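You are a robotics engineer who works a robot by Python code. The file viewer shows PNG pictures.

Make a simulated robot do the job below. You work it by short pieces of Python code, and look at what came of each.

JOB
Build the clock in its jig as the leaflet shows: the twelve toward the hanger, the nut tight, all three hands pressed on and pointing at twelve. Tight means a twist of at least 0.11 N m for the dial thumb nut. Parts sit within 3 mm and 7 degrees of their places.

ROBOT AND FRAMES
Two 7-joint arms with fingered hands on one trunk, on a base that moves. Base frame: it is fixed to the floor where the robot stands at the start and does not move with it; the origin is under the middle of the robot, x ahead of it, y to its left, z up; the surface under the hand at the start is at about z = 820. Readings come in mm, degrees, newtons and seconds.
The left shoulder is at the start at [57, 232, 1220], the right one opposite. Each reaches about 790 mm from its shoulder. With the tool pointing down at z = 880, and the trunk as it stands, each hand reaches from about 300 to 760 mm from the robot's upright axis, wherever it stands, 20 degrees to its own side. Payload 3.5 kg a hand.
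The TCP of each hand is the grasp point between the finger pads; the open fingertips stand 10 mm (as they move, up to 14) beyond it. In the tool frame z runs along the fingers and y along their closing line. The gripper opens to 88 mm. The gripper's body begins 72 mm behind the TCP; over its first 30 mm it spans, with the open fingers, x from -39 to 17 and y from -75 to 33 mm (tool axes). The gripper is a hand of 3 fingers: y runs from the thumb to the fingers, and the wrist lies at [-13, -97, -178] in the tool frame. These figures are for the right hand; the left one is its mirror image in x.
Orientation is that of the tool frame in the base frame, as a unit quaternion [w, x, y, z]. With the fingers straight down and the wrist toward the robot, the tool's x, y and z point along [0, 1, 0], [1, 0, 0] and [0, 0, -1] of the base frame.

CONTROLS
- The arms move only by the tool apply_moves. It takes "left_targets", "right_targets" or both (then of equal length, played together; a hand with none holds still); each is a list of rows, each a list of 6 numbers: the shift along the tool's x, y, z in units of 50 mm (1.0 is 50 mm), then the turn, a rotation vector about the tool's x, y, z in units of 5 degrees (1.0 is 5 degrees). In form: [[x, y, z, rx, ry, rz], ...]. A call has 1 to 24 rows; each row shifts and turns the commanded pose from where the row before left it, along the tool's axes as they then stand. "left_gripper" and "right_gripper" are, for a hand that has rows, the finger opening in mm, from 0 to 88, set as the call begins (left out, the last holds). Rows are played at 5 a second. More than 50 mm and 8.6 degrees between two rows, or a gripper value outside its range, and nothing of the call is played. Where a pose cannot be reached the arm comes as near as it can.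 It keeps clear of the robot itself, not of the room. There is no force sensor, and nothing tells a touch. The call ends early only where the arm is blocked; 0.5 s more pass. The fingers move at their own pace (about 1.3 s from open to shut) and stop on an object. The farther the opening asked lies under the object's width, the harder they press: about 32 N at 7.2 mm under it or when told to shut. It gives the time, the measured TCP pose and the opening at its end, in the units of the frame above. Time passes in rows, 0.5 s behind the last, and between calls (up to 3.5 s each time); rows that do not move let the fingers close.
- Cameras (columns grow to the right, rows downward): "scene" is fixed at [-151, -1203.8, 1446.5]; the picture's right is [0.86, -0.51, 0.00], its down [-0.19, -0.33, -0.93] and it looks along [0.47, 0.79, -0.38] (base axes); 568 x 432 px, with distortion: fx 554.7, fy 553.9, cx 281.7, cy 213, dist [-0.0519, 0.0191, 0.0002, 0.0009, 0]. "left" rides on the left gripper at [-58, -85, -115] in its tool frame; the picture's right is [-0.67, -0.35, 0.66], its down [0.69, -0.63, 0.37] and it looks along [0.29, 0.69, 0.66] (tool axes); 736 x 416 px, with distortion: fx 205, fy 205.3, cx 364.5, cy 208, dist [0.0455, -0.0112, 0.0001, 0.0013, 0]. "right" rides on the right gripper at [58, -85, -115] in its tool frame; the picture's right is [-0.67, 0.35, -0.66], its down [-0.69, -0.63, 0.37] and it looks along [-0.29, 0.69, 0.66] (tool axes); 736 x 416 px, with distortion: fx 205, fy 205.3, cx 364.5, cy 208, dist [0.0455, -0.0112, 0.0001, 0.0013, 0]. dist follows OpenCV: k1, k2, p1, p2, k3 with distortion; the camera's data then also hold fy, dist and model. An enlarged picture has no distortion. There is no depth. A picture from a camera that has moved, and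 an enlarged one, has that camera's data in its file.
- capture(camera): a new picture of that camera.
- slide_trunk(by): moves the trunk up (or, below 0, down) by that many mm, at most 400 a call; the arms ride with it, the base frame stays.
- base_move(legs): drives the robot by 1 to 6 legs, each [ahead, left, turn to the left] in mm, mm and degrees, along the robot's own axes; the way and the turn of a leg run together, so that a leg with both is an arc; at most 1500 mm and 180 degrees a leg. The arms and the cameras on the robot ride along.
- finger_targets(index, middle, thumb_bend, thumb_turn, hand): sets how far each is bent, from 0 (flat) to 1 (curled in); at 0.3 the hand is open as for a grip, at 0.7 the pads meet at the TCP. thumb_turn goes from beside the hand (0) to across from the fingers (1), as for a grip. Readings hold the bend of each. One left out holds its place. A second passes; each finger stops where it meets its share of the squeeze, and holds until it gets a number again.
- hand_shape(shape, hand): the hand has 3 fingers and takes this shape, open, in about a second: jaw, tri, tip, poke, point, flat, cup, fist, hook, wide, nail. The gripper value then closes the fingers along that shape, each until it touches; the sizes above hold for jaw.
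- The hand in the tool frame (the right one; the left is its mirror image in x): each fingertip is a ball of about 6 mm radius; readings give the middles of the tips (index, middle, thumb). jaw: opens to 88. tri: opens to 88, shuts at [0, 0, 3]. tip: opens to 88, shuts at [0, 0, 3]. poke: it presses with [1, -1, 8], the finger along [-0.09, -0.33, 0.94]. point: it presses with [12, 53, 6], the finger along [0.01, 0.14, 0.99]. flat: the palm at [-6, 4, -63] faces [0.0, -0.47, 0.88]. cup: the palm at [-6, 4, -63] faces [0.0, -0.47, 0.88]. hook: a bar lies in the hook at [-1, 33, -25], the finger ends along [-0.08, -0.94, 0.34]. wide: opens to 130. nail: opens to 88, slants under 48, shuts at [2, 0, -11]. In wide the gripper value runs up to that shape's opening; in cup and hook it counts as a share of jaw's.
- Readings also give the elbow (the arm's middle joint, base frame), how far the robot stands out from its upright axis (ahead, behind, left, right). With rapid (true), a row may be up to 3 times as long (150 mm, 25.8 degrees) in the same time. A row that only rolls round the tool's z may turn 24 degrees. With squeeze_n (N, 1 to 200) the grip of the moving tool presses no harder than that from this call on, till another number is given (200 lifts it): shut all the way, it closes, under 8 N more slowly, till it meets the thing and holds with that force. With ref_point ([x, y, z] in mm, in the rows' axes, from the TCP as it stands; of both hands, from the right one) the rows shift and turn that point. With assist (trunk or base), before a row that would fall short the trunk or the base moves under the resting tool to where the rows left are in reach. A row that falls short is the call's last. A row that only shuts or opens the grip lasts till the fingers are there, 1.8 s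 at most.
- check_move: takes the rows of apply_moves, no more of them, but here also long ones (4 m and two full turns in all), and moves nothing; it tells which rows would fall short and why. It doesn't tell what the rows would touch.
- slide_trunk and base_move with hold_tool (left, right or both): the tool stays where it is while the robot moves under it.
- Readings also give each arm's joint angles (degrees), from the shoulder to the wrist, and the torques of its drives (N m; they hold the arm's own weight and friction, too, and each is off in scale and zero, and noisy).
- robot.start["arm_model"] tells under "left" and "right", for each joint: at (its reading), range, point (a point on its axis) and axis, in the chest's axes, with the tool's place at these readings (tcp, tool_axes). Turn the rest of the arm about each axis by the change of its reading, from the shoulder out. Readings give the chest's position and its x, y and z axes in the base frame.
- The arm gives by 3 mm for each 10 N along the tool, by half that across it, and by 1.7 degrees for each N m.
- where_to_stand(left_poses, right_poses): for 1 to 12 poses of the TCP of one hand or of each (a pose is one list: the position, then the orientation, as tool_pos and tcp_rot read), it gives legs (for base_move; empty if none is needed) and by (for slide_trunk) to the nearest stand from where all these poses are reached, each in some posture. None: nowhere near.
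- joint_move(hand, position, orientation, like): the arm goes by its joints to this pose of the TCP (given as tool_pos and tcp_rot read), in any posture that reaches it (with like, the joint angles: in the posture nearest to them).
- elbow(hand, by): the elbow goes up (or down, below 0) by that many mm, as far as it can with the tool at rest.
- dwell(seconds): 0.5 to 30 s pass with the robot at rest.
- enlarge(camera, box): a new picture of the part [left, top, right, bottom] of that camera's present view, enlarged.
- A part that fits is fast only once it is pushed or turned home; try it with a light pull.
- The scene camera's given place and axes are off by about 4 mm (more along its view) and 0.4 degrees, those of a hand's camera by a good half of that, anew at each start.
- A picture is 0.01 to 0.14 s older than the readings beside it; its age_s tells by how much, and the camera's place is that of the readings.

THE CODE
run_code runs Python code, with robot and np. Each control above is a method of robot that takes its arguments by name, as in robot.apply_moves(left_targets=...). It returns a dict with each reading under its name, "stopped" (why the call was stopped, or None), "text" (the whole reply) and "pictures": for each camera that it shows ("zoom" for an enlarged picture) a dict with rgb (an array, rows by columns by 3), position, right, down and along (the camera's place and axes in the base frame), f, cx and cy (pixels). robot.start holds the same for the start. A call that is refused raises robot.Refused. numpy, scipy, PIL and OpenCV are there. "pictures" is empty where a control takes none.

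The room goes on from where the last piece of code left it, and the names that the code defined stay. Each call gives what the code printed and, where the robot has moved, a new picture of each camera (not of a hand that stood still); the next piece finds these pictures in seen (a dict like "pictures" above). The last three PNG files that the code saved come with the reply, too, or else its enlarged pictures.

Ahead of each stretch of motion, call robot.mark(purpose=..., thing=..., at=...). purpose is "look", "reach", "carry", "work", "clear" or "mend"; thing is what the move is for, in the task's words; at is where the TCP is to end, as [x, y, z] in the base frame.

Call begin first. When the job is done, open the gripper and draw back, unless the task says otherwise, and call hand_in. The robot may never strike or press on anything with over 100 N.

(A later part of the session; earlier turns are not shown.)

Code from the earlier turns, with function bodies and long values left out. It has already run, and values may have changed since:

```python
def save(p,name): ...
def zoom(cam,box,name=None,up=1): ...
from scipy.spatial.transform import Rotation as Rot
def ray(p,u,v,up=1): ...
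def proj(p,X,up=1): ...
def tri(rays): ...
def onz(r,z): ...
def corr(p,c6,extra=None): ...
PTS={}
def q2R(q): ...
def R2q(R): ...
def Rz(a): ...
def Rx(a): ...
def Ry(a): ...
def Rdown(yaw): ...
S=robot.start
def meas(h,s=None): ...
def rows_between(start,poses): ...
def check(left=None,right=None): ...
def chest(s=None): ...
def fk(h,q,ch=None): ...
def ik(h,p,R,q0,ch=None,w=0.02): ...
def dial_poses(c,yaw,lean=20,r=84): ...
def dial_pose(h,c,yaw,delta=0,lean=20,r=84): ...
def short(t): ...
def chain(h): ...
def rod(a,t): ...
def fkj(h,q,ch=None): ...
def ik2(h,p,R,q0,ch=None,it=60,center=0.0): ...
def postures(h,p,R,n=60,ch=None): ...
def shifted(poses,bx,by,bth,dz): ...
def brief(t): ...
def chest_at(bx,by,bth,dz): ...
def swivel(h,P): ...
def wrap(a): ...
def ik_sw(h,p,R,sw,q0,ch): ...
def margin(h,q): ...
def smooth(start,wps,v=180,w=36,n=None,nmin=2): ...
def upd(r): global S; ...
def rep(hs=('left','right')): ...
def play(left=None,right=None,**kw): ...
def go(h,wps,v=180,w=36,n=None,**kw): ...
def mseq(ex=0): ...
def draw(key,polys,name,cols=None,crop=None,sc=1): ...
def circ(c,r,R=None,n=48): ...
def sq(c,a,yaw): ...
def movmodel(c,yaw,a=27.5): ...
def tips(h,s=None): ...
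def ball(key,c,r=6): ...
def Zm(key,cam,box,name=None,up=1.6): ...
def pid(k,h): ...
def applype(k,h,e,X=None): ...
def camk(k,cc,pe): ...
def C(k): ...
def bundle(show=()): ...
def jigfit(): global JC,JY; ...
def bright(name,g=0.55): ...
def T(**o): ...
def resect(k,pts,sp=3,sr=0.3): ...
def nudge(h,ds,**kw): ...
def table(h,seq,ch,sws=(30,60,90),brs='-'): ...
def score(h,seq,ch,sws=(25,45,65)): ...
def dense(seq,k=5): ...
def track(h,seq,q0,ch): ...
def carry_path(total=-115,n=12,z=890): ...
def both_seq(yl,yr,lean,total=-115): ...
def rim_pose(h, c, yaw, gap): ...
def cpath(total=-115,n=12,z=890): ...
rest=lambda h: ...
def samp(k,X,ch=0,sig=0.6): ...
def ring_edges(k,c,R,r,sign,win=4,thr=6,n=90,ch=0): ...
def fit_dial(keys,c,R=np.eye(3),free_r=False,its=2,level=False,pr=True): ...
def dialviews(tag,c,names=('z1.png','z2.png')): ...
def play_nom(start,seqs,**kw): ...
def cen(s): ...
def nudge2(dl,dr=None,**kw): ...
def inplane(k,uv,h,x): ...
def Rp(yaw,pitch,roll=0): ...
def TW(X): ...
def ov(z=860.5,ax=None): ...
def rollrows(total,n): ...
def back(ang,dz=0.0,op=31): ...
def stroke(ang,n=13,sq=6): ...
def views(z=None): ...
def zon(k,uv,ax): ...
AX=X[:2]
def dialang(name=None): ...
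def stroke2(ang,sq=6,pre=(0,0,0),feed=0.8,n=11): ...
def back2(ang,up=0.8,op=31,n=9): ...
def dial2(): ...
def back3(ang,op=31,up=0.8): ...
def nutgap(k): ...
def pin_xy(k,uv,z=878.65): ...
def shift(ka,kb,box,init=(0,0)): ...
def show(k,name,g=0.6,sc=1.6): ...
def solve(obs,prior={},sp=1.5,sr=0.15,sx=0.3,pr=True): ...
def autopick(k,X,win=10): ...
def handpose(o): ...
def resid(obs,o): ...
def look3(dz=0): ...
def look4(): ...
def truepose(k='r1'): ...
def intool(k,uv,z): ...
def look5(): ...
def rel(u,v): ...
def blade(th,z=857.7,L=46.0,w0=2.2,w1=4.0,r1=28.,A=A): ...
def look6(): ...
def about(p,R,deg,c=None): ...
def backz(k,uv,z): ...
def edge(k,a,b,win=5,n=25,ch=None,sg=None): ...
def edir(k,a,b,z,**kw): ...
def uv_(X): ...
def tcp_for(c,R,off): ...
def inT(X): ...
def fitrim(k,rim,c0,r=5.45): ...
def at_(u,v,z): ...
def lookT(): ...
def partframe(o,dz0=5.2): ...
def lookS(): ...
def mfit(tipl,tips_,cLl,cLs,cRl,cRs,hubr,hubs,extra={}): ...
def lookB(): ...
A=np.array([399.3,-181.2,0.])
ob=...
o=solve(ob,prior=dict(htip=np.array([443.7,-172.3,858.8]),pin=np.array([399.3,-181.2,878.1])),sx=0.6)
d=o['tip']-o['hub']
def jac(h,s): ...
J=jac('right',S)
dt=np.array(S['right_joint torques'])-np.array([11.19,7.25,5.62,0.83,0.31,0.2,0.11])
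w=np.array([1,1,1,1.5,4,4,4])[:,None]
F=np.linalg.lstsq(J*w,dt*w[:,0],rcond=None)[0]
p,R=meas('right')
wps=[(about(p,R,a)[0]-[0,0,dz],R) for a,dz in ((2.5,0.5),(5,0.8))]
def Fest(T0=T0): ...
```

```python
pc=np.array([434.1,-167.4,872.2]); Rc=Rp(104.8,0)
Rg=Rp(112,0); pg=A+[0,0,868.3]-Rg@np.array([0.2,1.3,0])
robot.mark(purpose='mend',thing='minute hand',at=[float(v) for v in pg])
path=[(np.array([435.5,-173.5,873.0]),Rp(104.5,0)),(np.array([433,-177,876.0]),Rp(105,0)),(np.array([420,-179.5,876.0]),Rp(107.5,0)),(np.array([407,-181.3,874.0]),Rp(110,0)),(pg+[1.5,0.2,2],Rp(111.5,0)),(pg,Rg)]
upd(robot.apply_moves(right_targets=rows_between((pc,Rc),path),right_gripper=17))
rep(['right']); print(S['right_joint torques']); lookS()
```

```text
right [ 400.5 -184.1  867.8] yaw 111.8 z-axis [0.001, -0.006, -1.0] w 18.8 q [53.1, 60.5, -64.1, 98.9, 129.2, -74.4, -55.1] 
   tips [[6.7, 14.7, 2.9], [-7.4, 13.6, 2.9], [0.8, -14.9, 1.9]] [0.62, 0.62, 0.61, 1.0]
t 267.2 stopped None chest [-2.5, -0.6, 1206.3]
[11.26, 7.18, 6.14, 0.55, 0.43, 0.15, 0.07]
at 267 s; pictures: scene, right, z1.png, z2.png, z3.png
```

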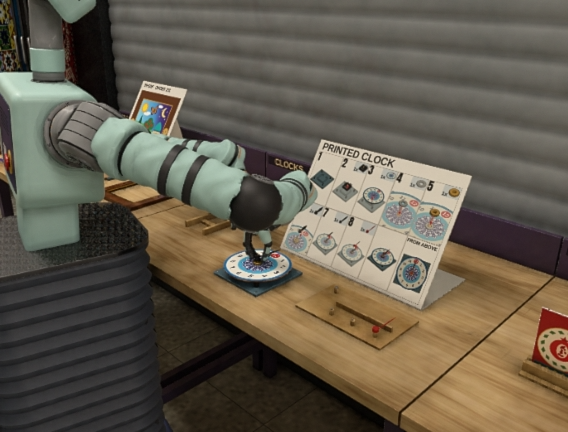

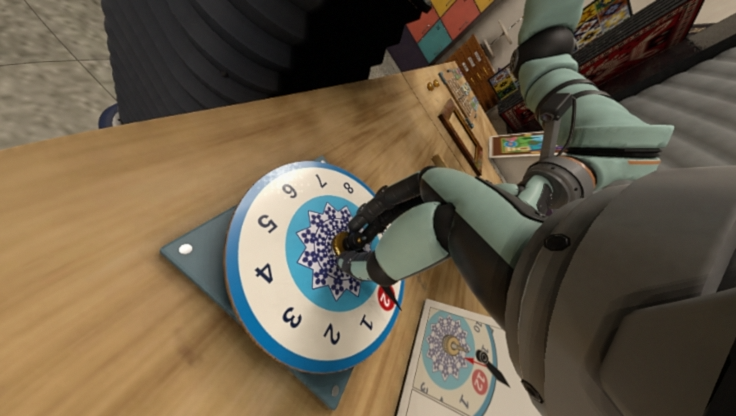

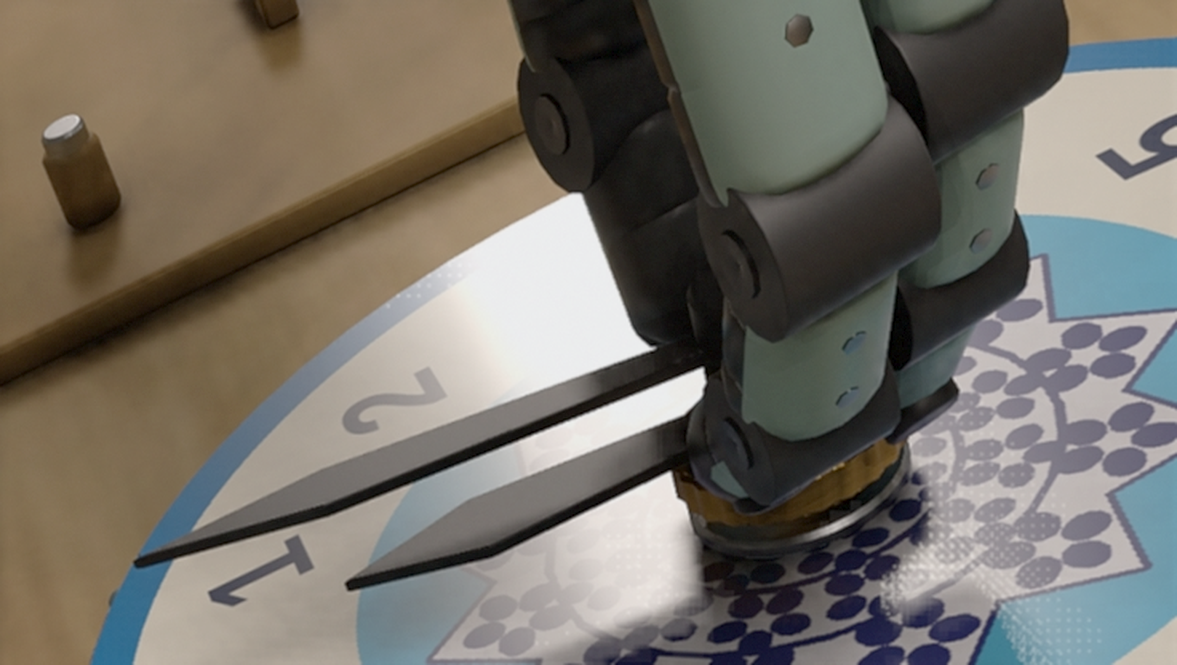

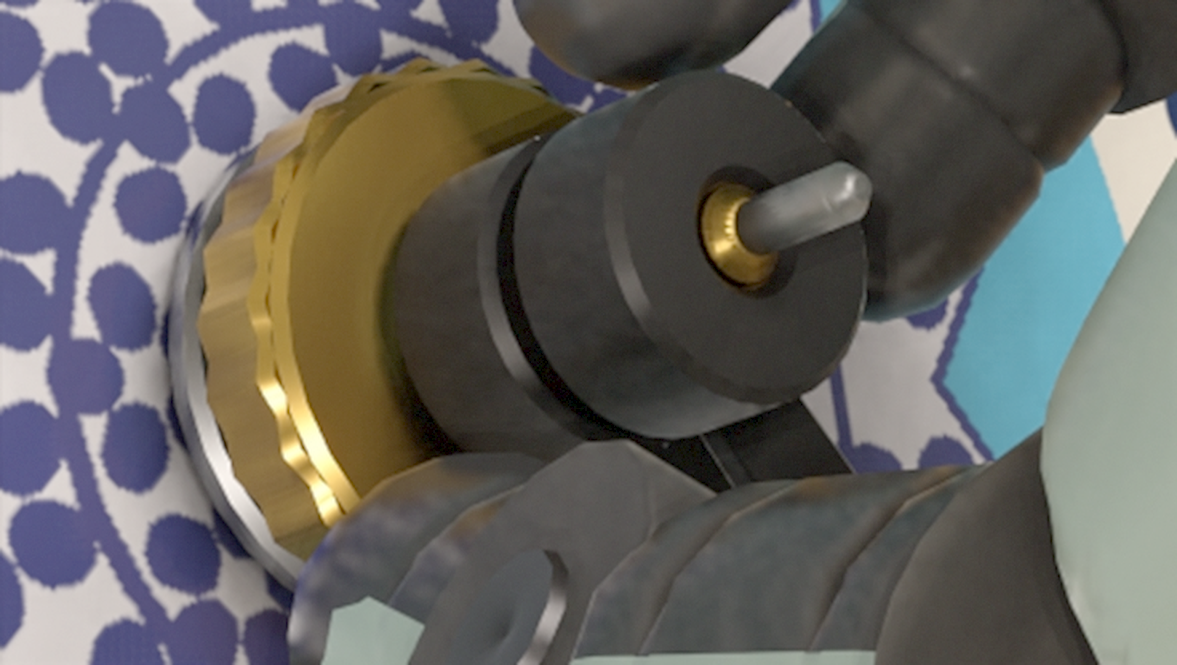

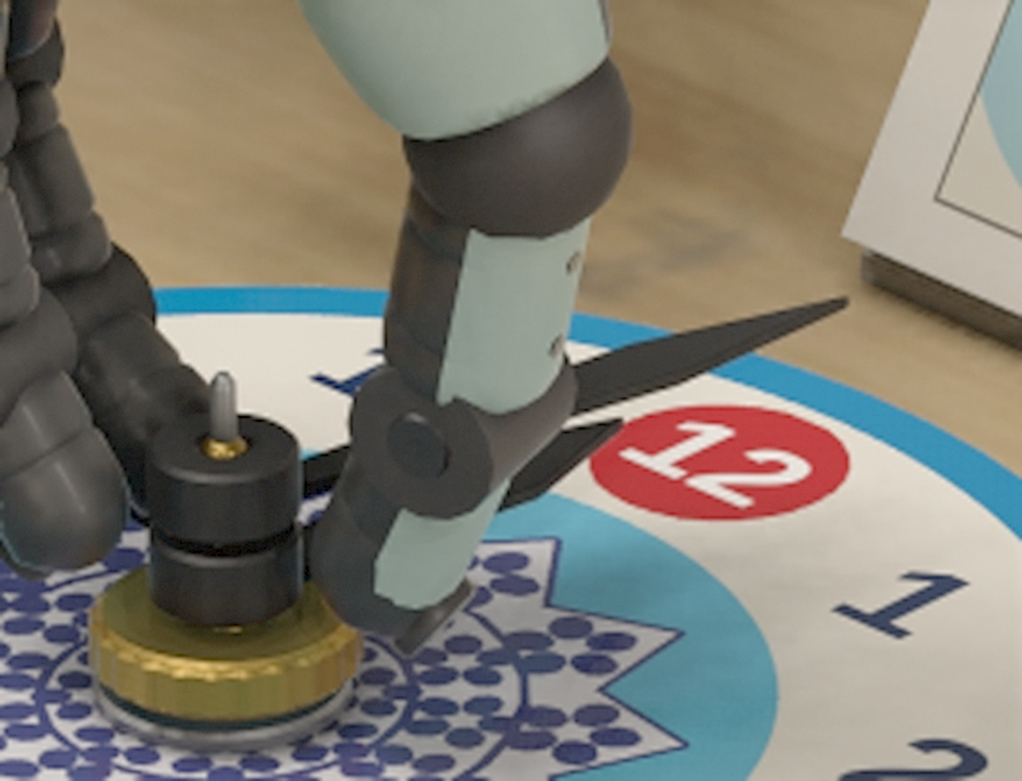

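```python
ob=dict(tip=dict(l2=(135,561),s2=(848,298)),pin=dict(r1=(853,188),s2=(223,376)),htip=dict(l2=(347,583),s2=(622,420)),peg1=dict(l2=(62,127)),
 hub=dict(r1=(745,233),s2=(224,447)),nut=dict(s2=(226,622),r1=(452,300)),index=dict(s2=(52,497),r1=(628,-30)),thumb=dict(s2=(380,562)))
del ob['index'],ob['thumb'],ob['nut']
o=solve(ob,prior=dict(peg1=PTS['peg1'],pin=np.array([399.1,-181.2,878.1]),hub=np.array([399.1,-181.2,871.4])),sx=0.3)
for n in ('tip','htip'): d=o[n]-o['hub']; print(n,np.degrees(np.arctan2(d[1],d[0])),d)
dial2()
pt,Rt=truepose(); print(pt,inT(o['hub']),[np.round(pt+Rt@np.array(t),1) for t in S['right_fingertips']])
tp=[pt+Rt@np.array(t) for t in S['right_fingertips']]
draw('s2',[ball('s2',c) for c in tp]+[circ([*o['hub'][:2],z],5.85) for z in (871.3,865.1,863.7)],'z3.png'); bright('z3.png',0.6)
```

```text
('left', 444.8, -23.0, 866.9) [-0.31 -0.27  0.66 -0.03 -0.   -0.03]
('right', 400.5, -184.1, 867.8) [-0.42  0.14  0.37 -0.01  0.    0.  ]
{'tip': array([ 464.04, -174.76,  866.5 ]), 'pin': array([ 399.14, -181.43,  877.95]), 'htip': array([ 443.26, -171.7 ,  858.69]), 'peg1': array([ 502.48, -351.56,  840.48]), 'hub': array([ 399.24, -181.18,  871.33])} rms 0.24 max 0.8
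tip 5.657303187926835 [64.79  6.42 -4.83]
htip 12.1497538833317 [ 44.02   9.48 -12.64]
dial [(16.16, 10.9)] [(15.91, 10.9)] centre in tool [-0.16  3.75 20.49] tilt [0.02 0.04]
[ 400.22 -183.79  868.31] [-0.1  2.8 -3. ] [array([ 388.5, -172.6,  865.3]), array([ 402. , -168.4,  865.3]), array([ 405. , -197.9,  866.5])]
at 267 s; pictures: z3.png
```

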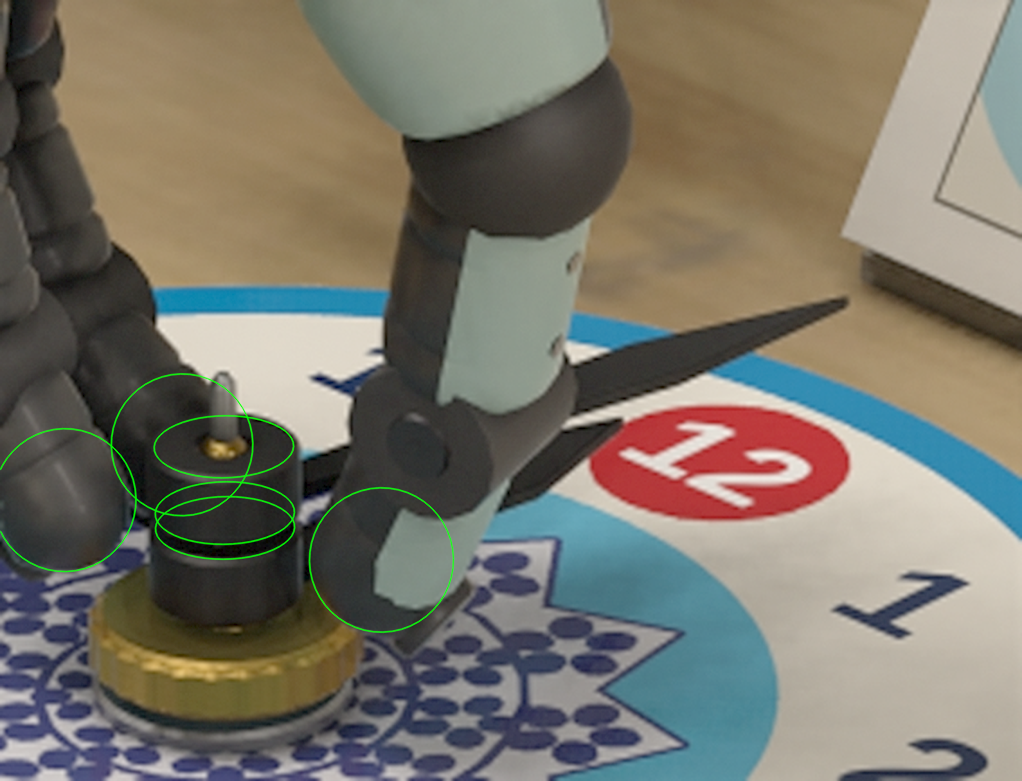

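```python
p,R=meas('right'); d=1.4*R[:,1]-0.3*R[:,0]+np.array([0,0,-1.4])
nudge('right',[[*d]])
nudge('right',[[0,0,0]],grip=0,squeeze_n=200)
rep(['right']); print(S['right_joint torques']); lookS()
```

```text
right [ 399.1 -182.2  866.6] yaw 111.8 z-axis [0.001, -0.004, -1.0] w 7.6 q [53.0, 60.2, -64.2, 98.8, 129.0, -74.2, -55.0] 
   tips [[8.3, 8.7, 3.2], [-10.6, 4.1, 0.5], [-0.5, -8.2, 0.8]] [0.67, 0.71, 0.66, 1.0]
t 268.9 stopped None chest [-2.7, -0.8, 1206.3]
[10.78, 7.37, 6.13, 0.19, 0.09, 0.3, -0.01]
at 269 s; pictures: scene, right, z1.png, z2.png, z3.png
```

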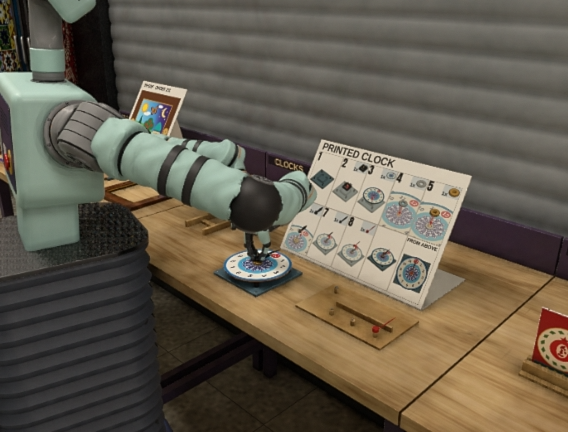

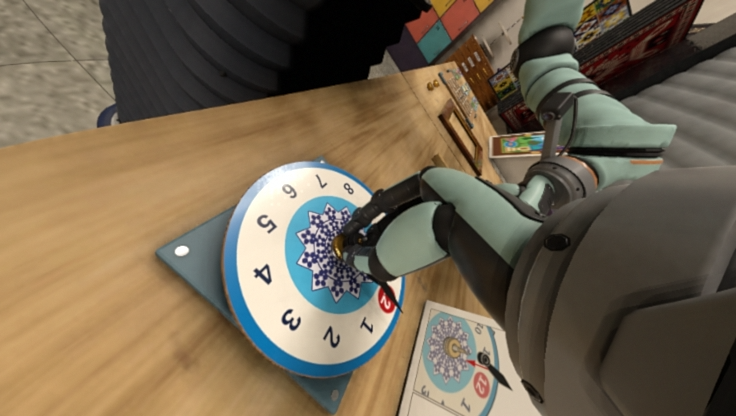

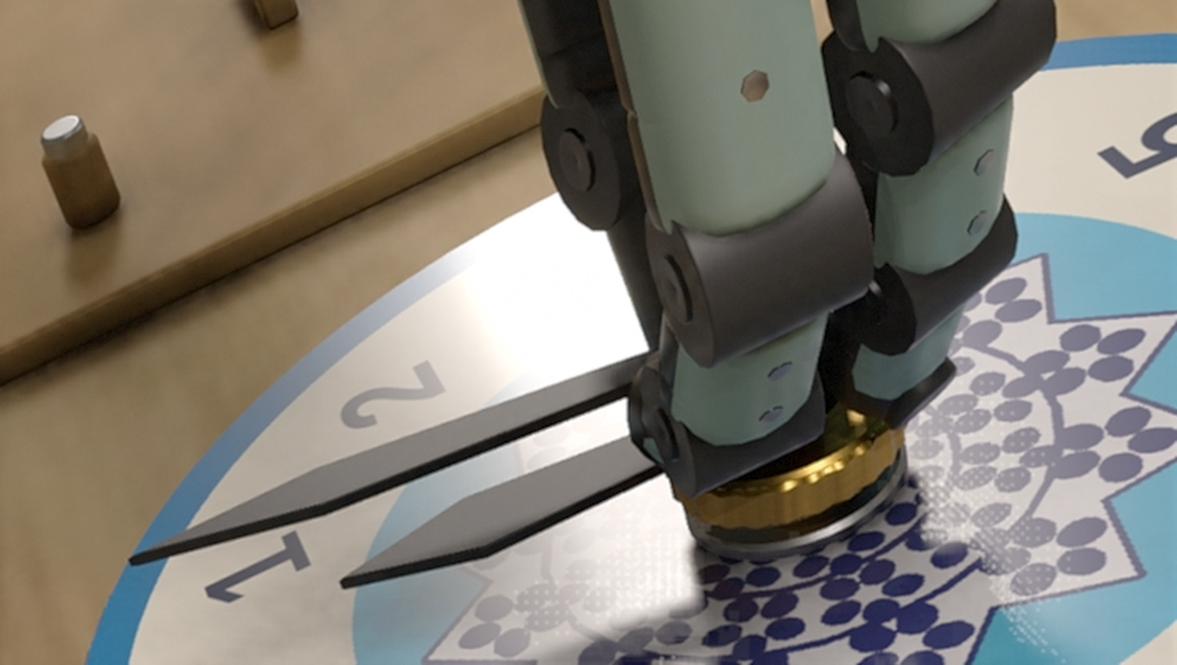

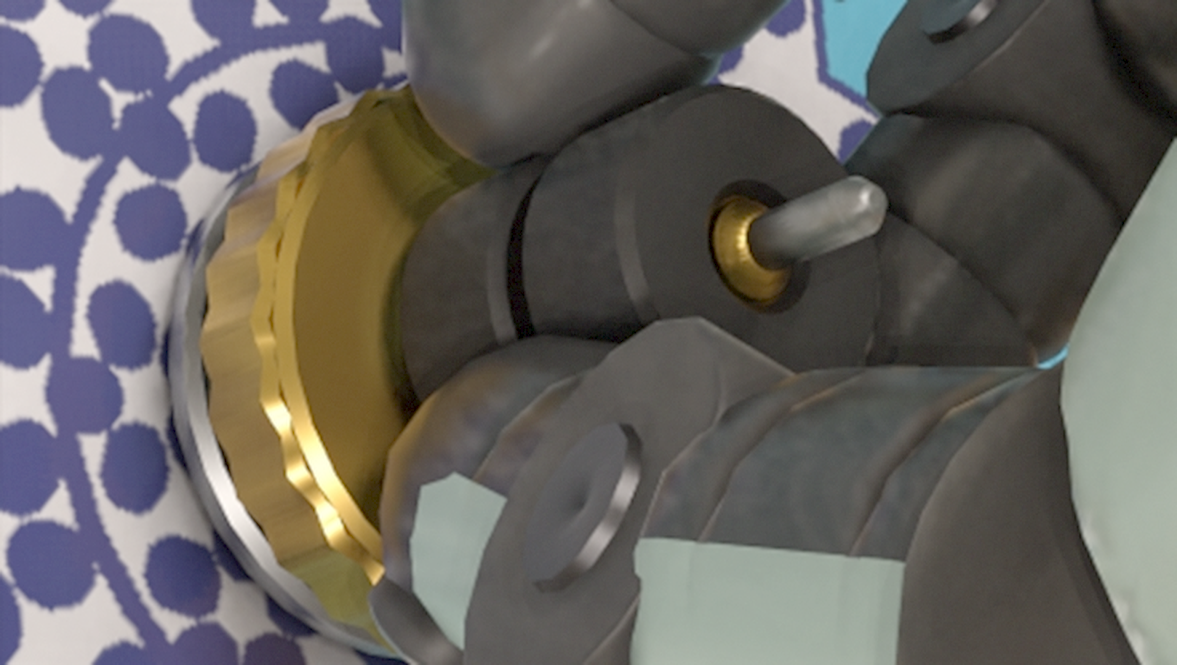

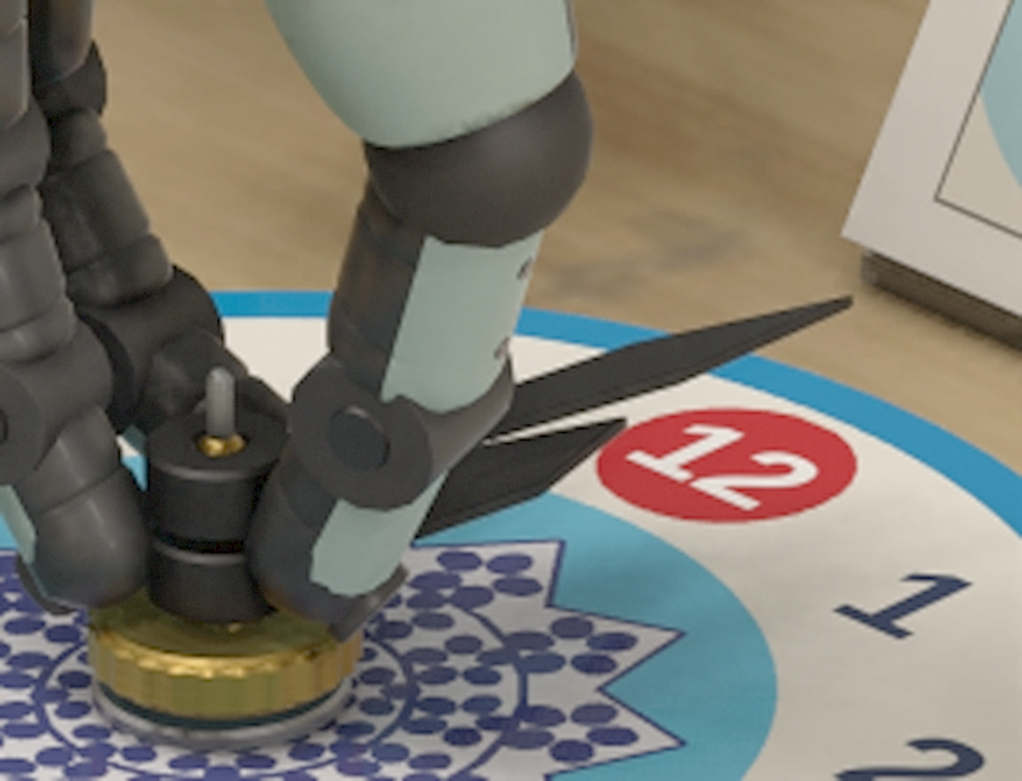

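```python
pl,Rl=meas('left'); print(Rl.round(2), Rp(-62,20).round(2))
TIPL=np.array([-12,53,6.])
for yw,ln in ((-80,20),(-72,20),(-90,20),(-80,15)):
    RL=Rp(yw,ln); cL=np.array([426.5,-152.5,847.8+6]); pL=cL-RL@TIPL
    print(yw,ln,pL,check(left=[(pL+[0,0,14],RL),(pL-[0,0,9],RL)]))
    print('  low points',[np.round(pL+RL@np.array(v),0).tolist() for v in ([0,-44,-60],[0,-75,-72],[-58,-85,-115],[13,-97,-178],[0,-20,-10])])
```

```text
[[ 0.83  0.47 -0.3 ]
 [ 0.44 -0.88 -0.16]
 [-0.35  0.   -0.94]] [[ 0.88  0.44  0.16]
 [ 0.47 -0.83 -0.3 ]
 [ 0.    0.34 -0.94]]
-80 20 [429.31 -99.35 841.31] every row is in reach
left fingertips at the last pose, as now bent (base frame): [[429.0, -131.0, 840.0], [443.0, -129.0, 840.0], [423.0, -73.0, 819.0]]
  low points [[419.0, -38.0, 883.0], [413.0, -6.0, 883.0], [351.0, 8.0, 920.0], [416.0, 53.0, 975.0], [425.0, -77.0, 844.0]]
-72 20 [421.89 -99.47 841.31] every row is in reach
left fingertips at the last pose, as now bent (base frame): [[426.0, -131.0, 840.0], [439.0, -127.0, 840.0], [412.0, -74.0, 819.0]]
  low points [[403.0, -41.0, 883.0], [393.0, -9.0, 883.0], [330.0, -4.0, 920.0], [387.0, 49.0, 975.0], [415.0, -78.0, 844.0]]
-90 20 [ 438.5  -100.64  841.31] every row is in reach
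left fingertips at the last pose, as now bent (base frame): [[433.0, -132.0, 840.0], [447.0, -132.0, 840.0], [437.0, -74.0, 819.0]]
  low points [[438.0, -39.0, 883.0], [438.0, -6.0, 883.0], [380.0, 19.0, 920.0], [451.0, 51.0, 975.0], [438.0, -78.0, 844.0]]
-80 15 [429.16 -98.47 845.88] every row is in reach
left fingertips at the last pose, as now bent (base frame): [[429.0, -131.0, 842.0], [443.0, -128.0, 842.0], [423.0, -71.0, 826.0]]
  low points [[419.0, -41.0, 892.0], [413.0, -9.0, 896.0], [353.0, 2.0, 935.0], [418.0, 41.0, 993.0], [425.0, -77.0, 850.0]]
at 269 s; pictures: scene
```

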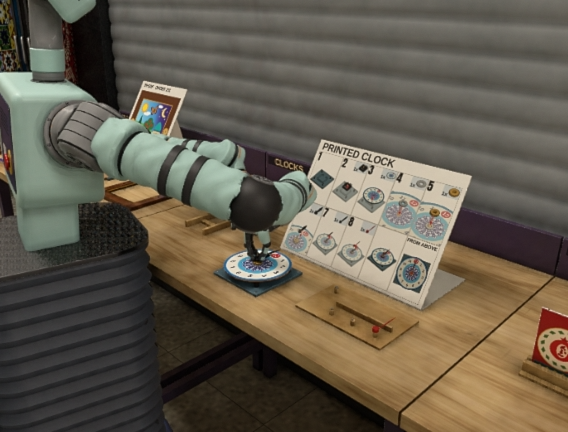

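```python
RL=Rp(-83,12.5); cL=np.array([426.5,-149.0,847.8]); pL=cL-RL@TIPL
robot.mark(purpose='mend',thing='dial',at=[float(v) for v in pL])
p,R=meas('right'); Rg=Rp(104,0)
wpl=[(pL+[4,25,26],Rp(-78,10,-4)),(pL+[0,0,8],RL)]
print(check(left=wpl+[(pL-[0,0,8],RL)]))
upd(robot.apply_moves(right_targets=rows_between((p,R),[(p,R),(p+[0.3,0,2],Rp(108,0)),(p+[0.5,0.1,3.6],Rg)]),right_gripper=17))
upd(robot.hand_shape(shape='point',hand='left'))
rep(['left'])
go('left',wpl,v=110)
rep()
Zm('s2','scene',[225,215,305,285],'z3.png',up=1.8); Zm('r2','right',[250,100,460,330],'z2.png'); Zm('l2','left',[330,120,520,300],'z1.png')
for n in ('z1.png','z2.png','z3.png'): bright(n,0.7)
```

```text
every row is in reach
left fingertips at the last pose, as now bent (base frame): [[430.0, -127.0, 838.0], [444.0, -126.0, 838.0], [427.0, -67.0, 824.0]]
left [444.7 -23.  866.9] yaw -62.1 z-axis [-0.304, -0.163, -0.939] w 80.8 q [52.7, 29.0, -54.7, 86.0, 96.0, -65.8, 13.1] 
   tips [[-11.0, 54.3, -1.4], [8.2, -6.3, -45.6], [-16.1, 28.5, -21.5]] [0.27, 0.99, 1.0, 0.62]
t 272.3 stopped None chest [-2.7, -0.7, 1206.3]
left [431.6 -96.3 850.3] yaw -82.9 z-axis [0.031, -0.211, -0.977] w 80.8 q [49.5, 19.7, -56.2, 85.2, 82.7, -54.9, -13.4] 
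   tips [[-10.9, 52.6, 0.3], [8.0, -6.2, -48.7], [-13.4, 26.1, -23.0]] [0.29, 1.0, 0.98, 0.88]
right [ 398.8 -182.4  870.5] yaw 104.1 z-axis [0.003, 0.004, -1.0] w 16.1 q [51.6, 62.4, -63.3, 101.9, 125.5, -68.2, -49.9] 
   tips [[7.3, 14.1, 2.7], [-6.7, 14.0, 2.7], [0.1, -15.1, 3.2]] [0.62, 0.63, 0.63, 1.0]
t 274.1 stopped None chest [-2.8, -1.0, 1206.3]
at 274 s; pictures: scene, right, left, z1.png, z2.png, z3.png
```

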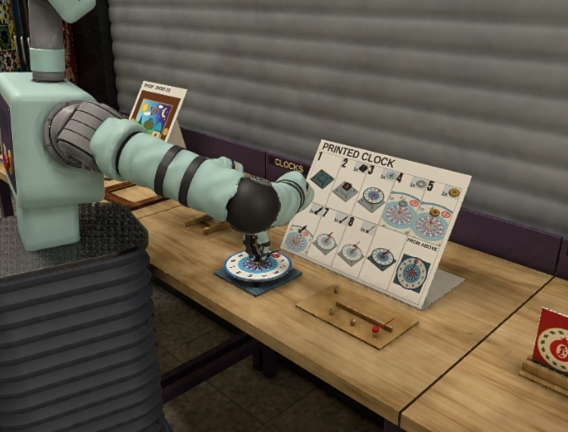

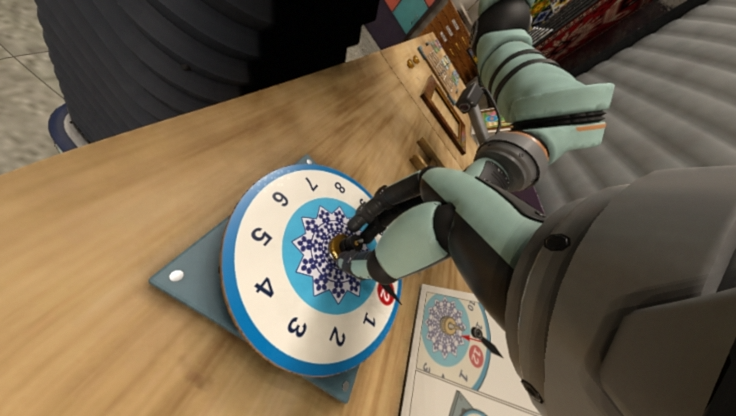

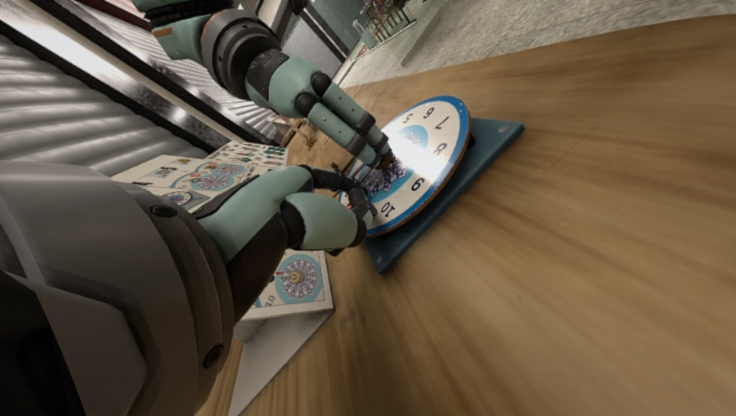

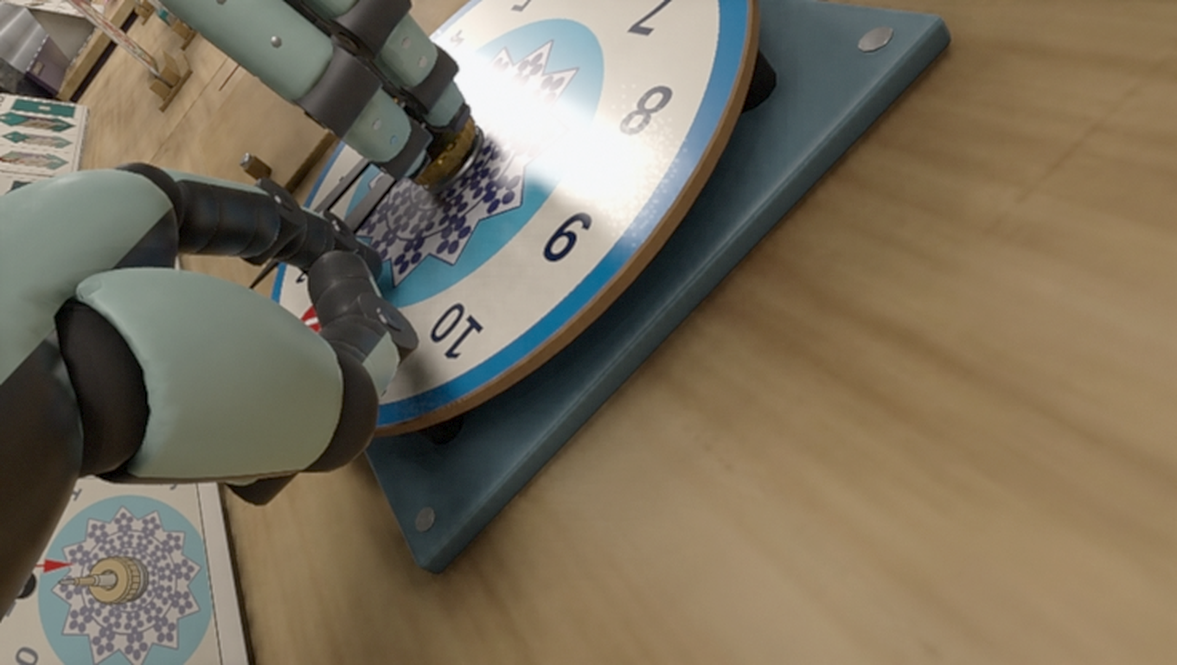

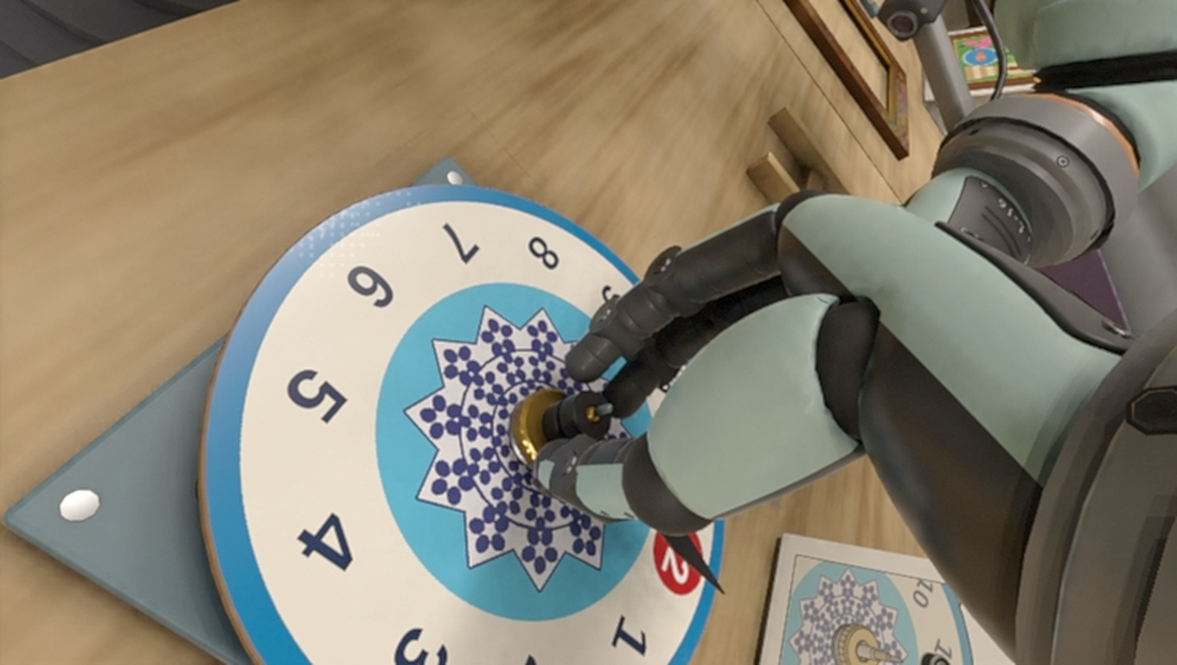

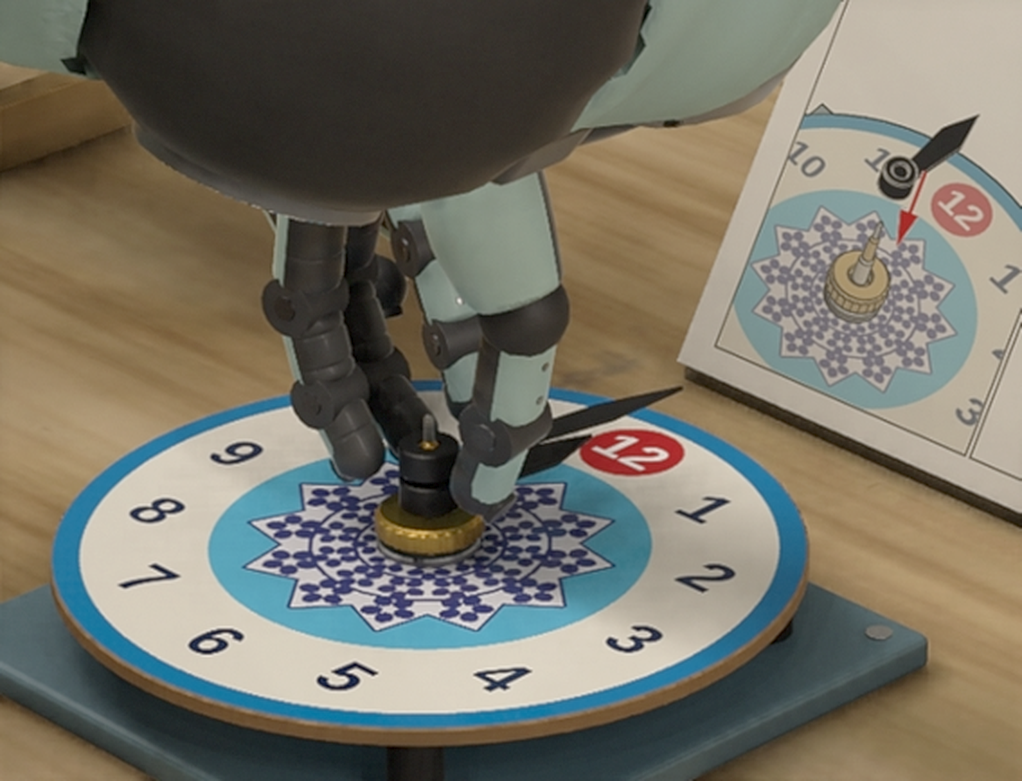

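```python
TL0=np.array(S['left_joint torques']); TR0=np.array(S['right_joint torques'])
pl,Rl=meas('left'); tl=np.array([-10.9,52.6,0.3]); c0=pl+Rl@tl; print(c0)
RL2=Rp(-83,9)
wp=[(c0+d-Rr@tl,Rr) for d,Rr in ((np.array([-1.5,-2,-3]),Rp(-83,10.5)),(np.array([-2.2,-3,-7]),RL2),(np.array([-2.2,-3,-10]),RL2),(np.array([-2.2,-3,-12.5]),RL2))]
play(left=wp)
def Fe(h,T0):
    J=jac(h,S); dt=np.array(S[h+'_joint torques'])-T0; return np.linalg.lstsq(J*w,dt*w[:,0],rcond=None)[0].round(1)
rep(); print(Fe('left',TL0),tips('left'))
def lookP():
    Zm('r1','right',[332,228,372,262],'z2.png'); Zm('s2','scene',[240,236,296,280],'z3.png',up=1.8); Zm('l2','left',[325,135,425,245],'z1.png')
    for n in ('z1.png','z2.png','z3.png'): bright(n,0.6 if n!='z1.png' else 0.75)
lookP()
```

```text
[ 427.17 -148.72  861.19]
left [428.7 -97.9 842.2] yaw -82.8 z-axis [0.014, -0.161, -0.987] w 0.0 q [50.9, 18.5, -57.7, 83.5, 82.0, -56.8, -10.8] 
   tips [[-11.2, 53.8, -0.5], [8.0, -6.2, -48.7], [-13.4, 26.1, -23.0]] [0.28, 1.0, 0.98, 0.88]
right [ 399.2 -180.6  871. ] yaw 104.1 z-axis [0.003, 0.004, -1.0] w 16.1 q [51.6, 62.4, -63.3, 101.8, 125.5, -68.2, -49.9] 
   tips [[7.3, 14.1, 2.7], [-6.7, 14.0, 2.7], [0.1, -15.1, 3.2]] [0.62, 0.63, 0.63, 1.0]
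t 275.3 stopped None chest [-2.3, -0.3, 1206.8]
[ 0.3  0.2 -3.3] [[ 424.2  -151.89  851.44]
 [ 435.19  -83.01  889.21]
 [ 418.29 -121.41  869.19]]
at 275 s; pictures: scene, left, z1.png, z2.png, z3.png
```

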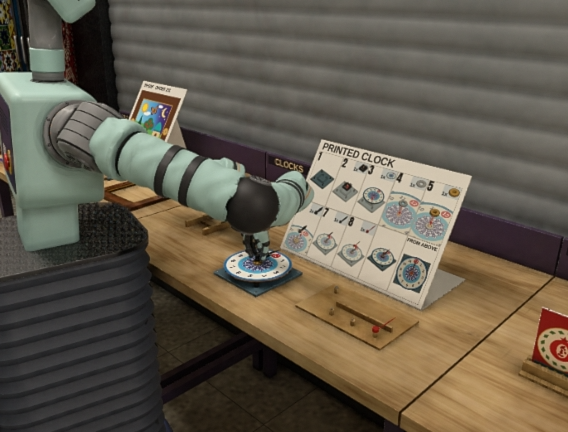

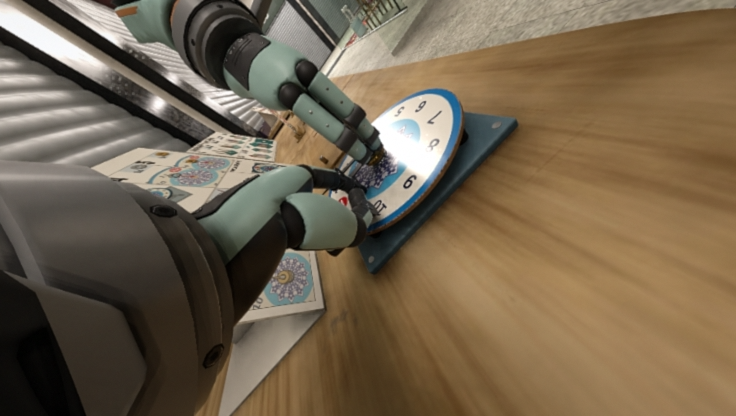

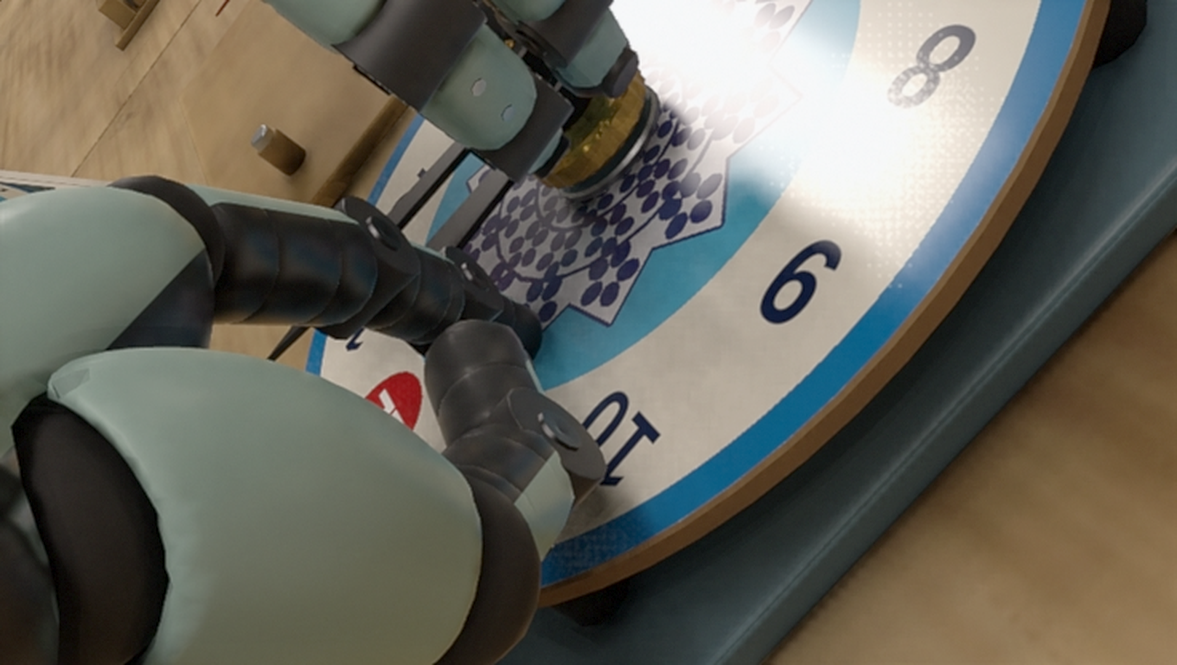

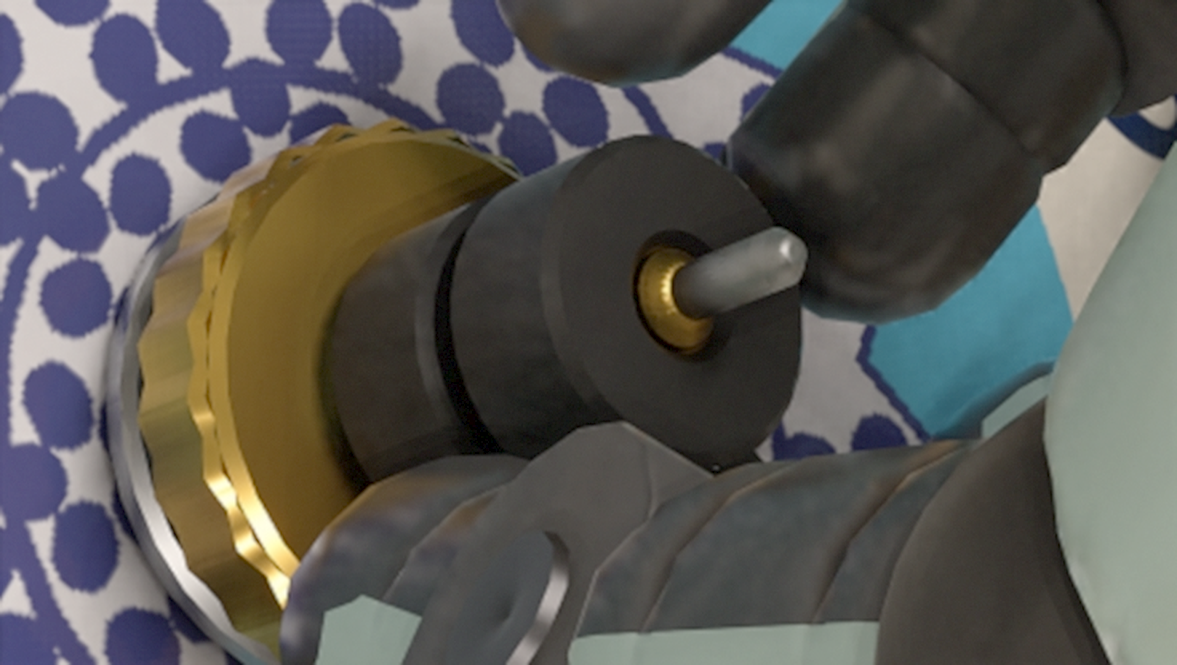

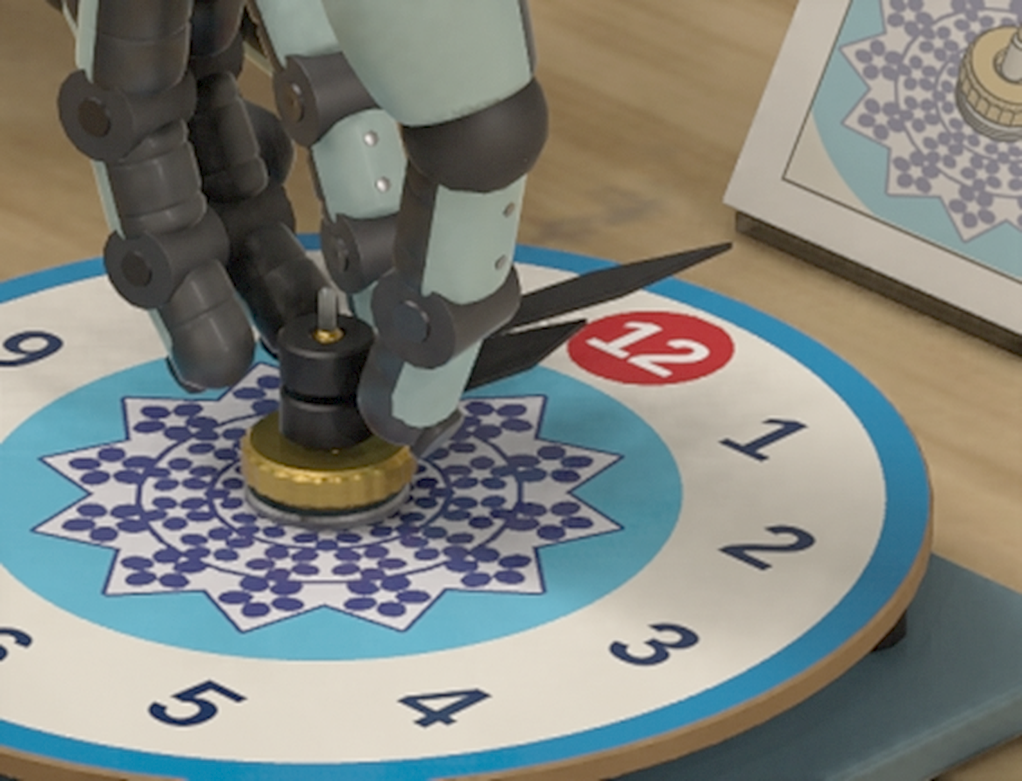

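```python
ob=dict(pin=dict(r1=(787,252),s2=(328,290)),hub=dict(r1=(682,295),s2=(328,334)))
o=solve(ob,prior=dict(pin=np.array([399.1,-181.2,878.1]),hub=np.array([399.1,-181.2,871.4])),sx=0.3)
pt,Rt=truepose(); print(pt,inT(o['hub'])); dial2
Zm('rd','right',[200,140,440,390],None); c,R_,_,b=fit_dial(['rd'],[*AX,847.8],its=3); print(Rt.T@(c-meas('right')[0]))
```

```text
('right', 399.2, -180.6, 871.0) [ 1.01 -0.26  0.29 -0.    0.    0.  ]
{'pin': array([ 399.2 , -181.36,  878.11]), 'hub': array([ 399.34, -181.1 ,  871.63])} rms 0.4 max 0.8
[ 399.89 -181.25  870.75] [ 0.5  0.3 -0.9]
['rd'] c [ 399.69 -180.01  846.76] tilt [0.03 0.07] r [46.92 74.12] 12 at [(14.92, 10.8)] n 141 mad 0.01
[-0.52  0.37 24.24]
at 275 s; pictures: 955_zoom.png
```

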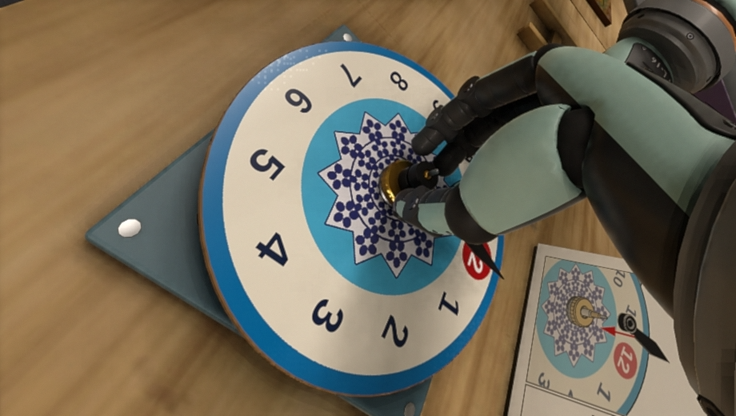

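```python
def nudge2(dl,dr,**kw):
    a={}
    for h,ds in (('left',dl),('right',dr)):
        p,R=meas(h); a[h+'_targets']=[list(map(float,np.r_[R.T@np.array(d[:3])/50,R.T@np.array(d[3:] if len(d)>3 else [0,0,0])/5])) for d in ds]
    return upd(robot.apply_moves(**a,**kw))
p,R=meas('right')
nudge2([[0,0,-2.5],[0,0,-2.5]],[[*(-0.5*R[:2,1]),-0.6],[0,0,-0.4]])
print(Fe('left',TL0),meas('left')[0],meas('right')[0])
robot.mark(purpose='mend',thing='minute hand',at=[399,-182,876])
nudge('right',[[0,0,0]],grip=0,squeeze_n=15)
print(Fe('left',TL0),Fe('right',TR0),meas('right')[0],S['right_fingertips'])
nudge('right',[[0,0,2.5],[0,0,2.5]])
print(Fe('left',TL0),Fe('right',TR0)); rep(); lookP()
```

```text
[  1.   -1.8 -11.2] [429.6 -98.2 839.5] [ 399.5 -181.4  869.7]
[  1.9  -0.8 -13.4] [-1.6  1.8 -0. ] [ 399.3 -183.2  869.3] [[8.3, 7.1, 1.8], [-7.6, 7.1, 1.9], [-0.2, -7.6, 1.4]]
[  1.7  -0.4 -13.7] [-0.5  1.8  1.9]
left [428.8 -99.7 841.5] yaw -82.8 z-axis [0.013, -0.177, -0.984] w 0.0 q [50.3, 18.4, -57.3, 83.1, 82.5, -55.8, -12.3] 
   tips [[-11.5, 52.7, 0.3], [8.0, -6.2, -48.7], [-13.4, 26.1, -23.0]] [0.28, 1.0, 0.98, 0.88]
right [ 399.3 -182.8  873.2] yaw 104.1 z-axis [-0.004, -0.002, -1.0] w 4.6 q [52.1, 62.6, -63.4, 101.7, 126.1, -69.0, -49.4] 
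   tips [[7.3, 7.6, 3.4], [-8.1, 5.6, 2.0], [-1.1, -7.8, 2.9]] [0.68, 0.7, 0.68, 1.0]
t 278.1 stopped None chest [-4.2, -0.8, 1206.0]
at 278 s; pictures: scene, right, z1.png, z2.png, z3.png
```

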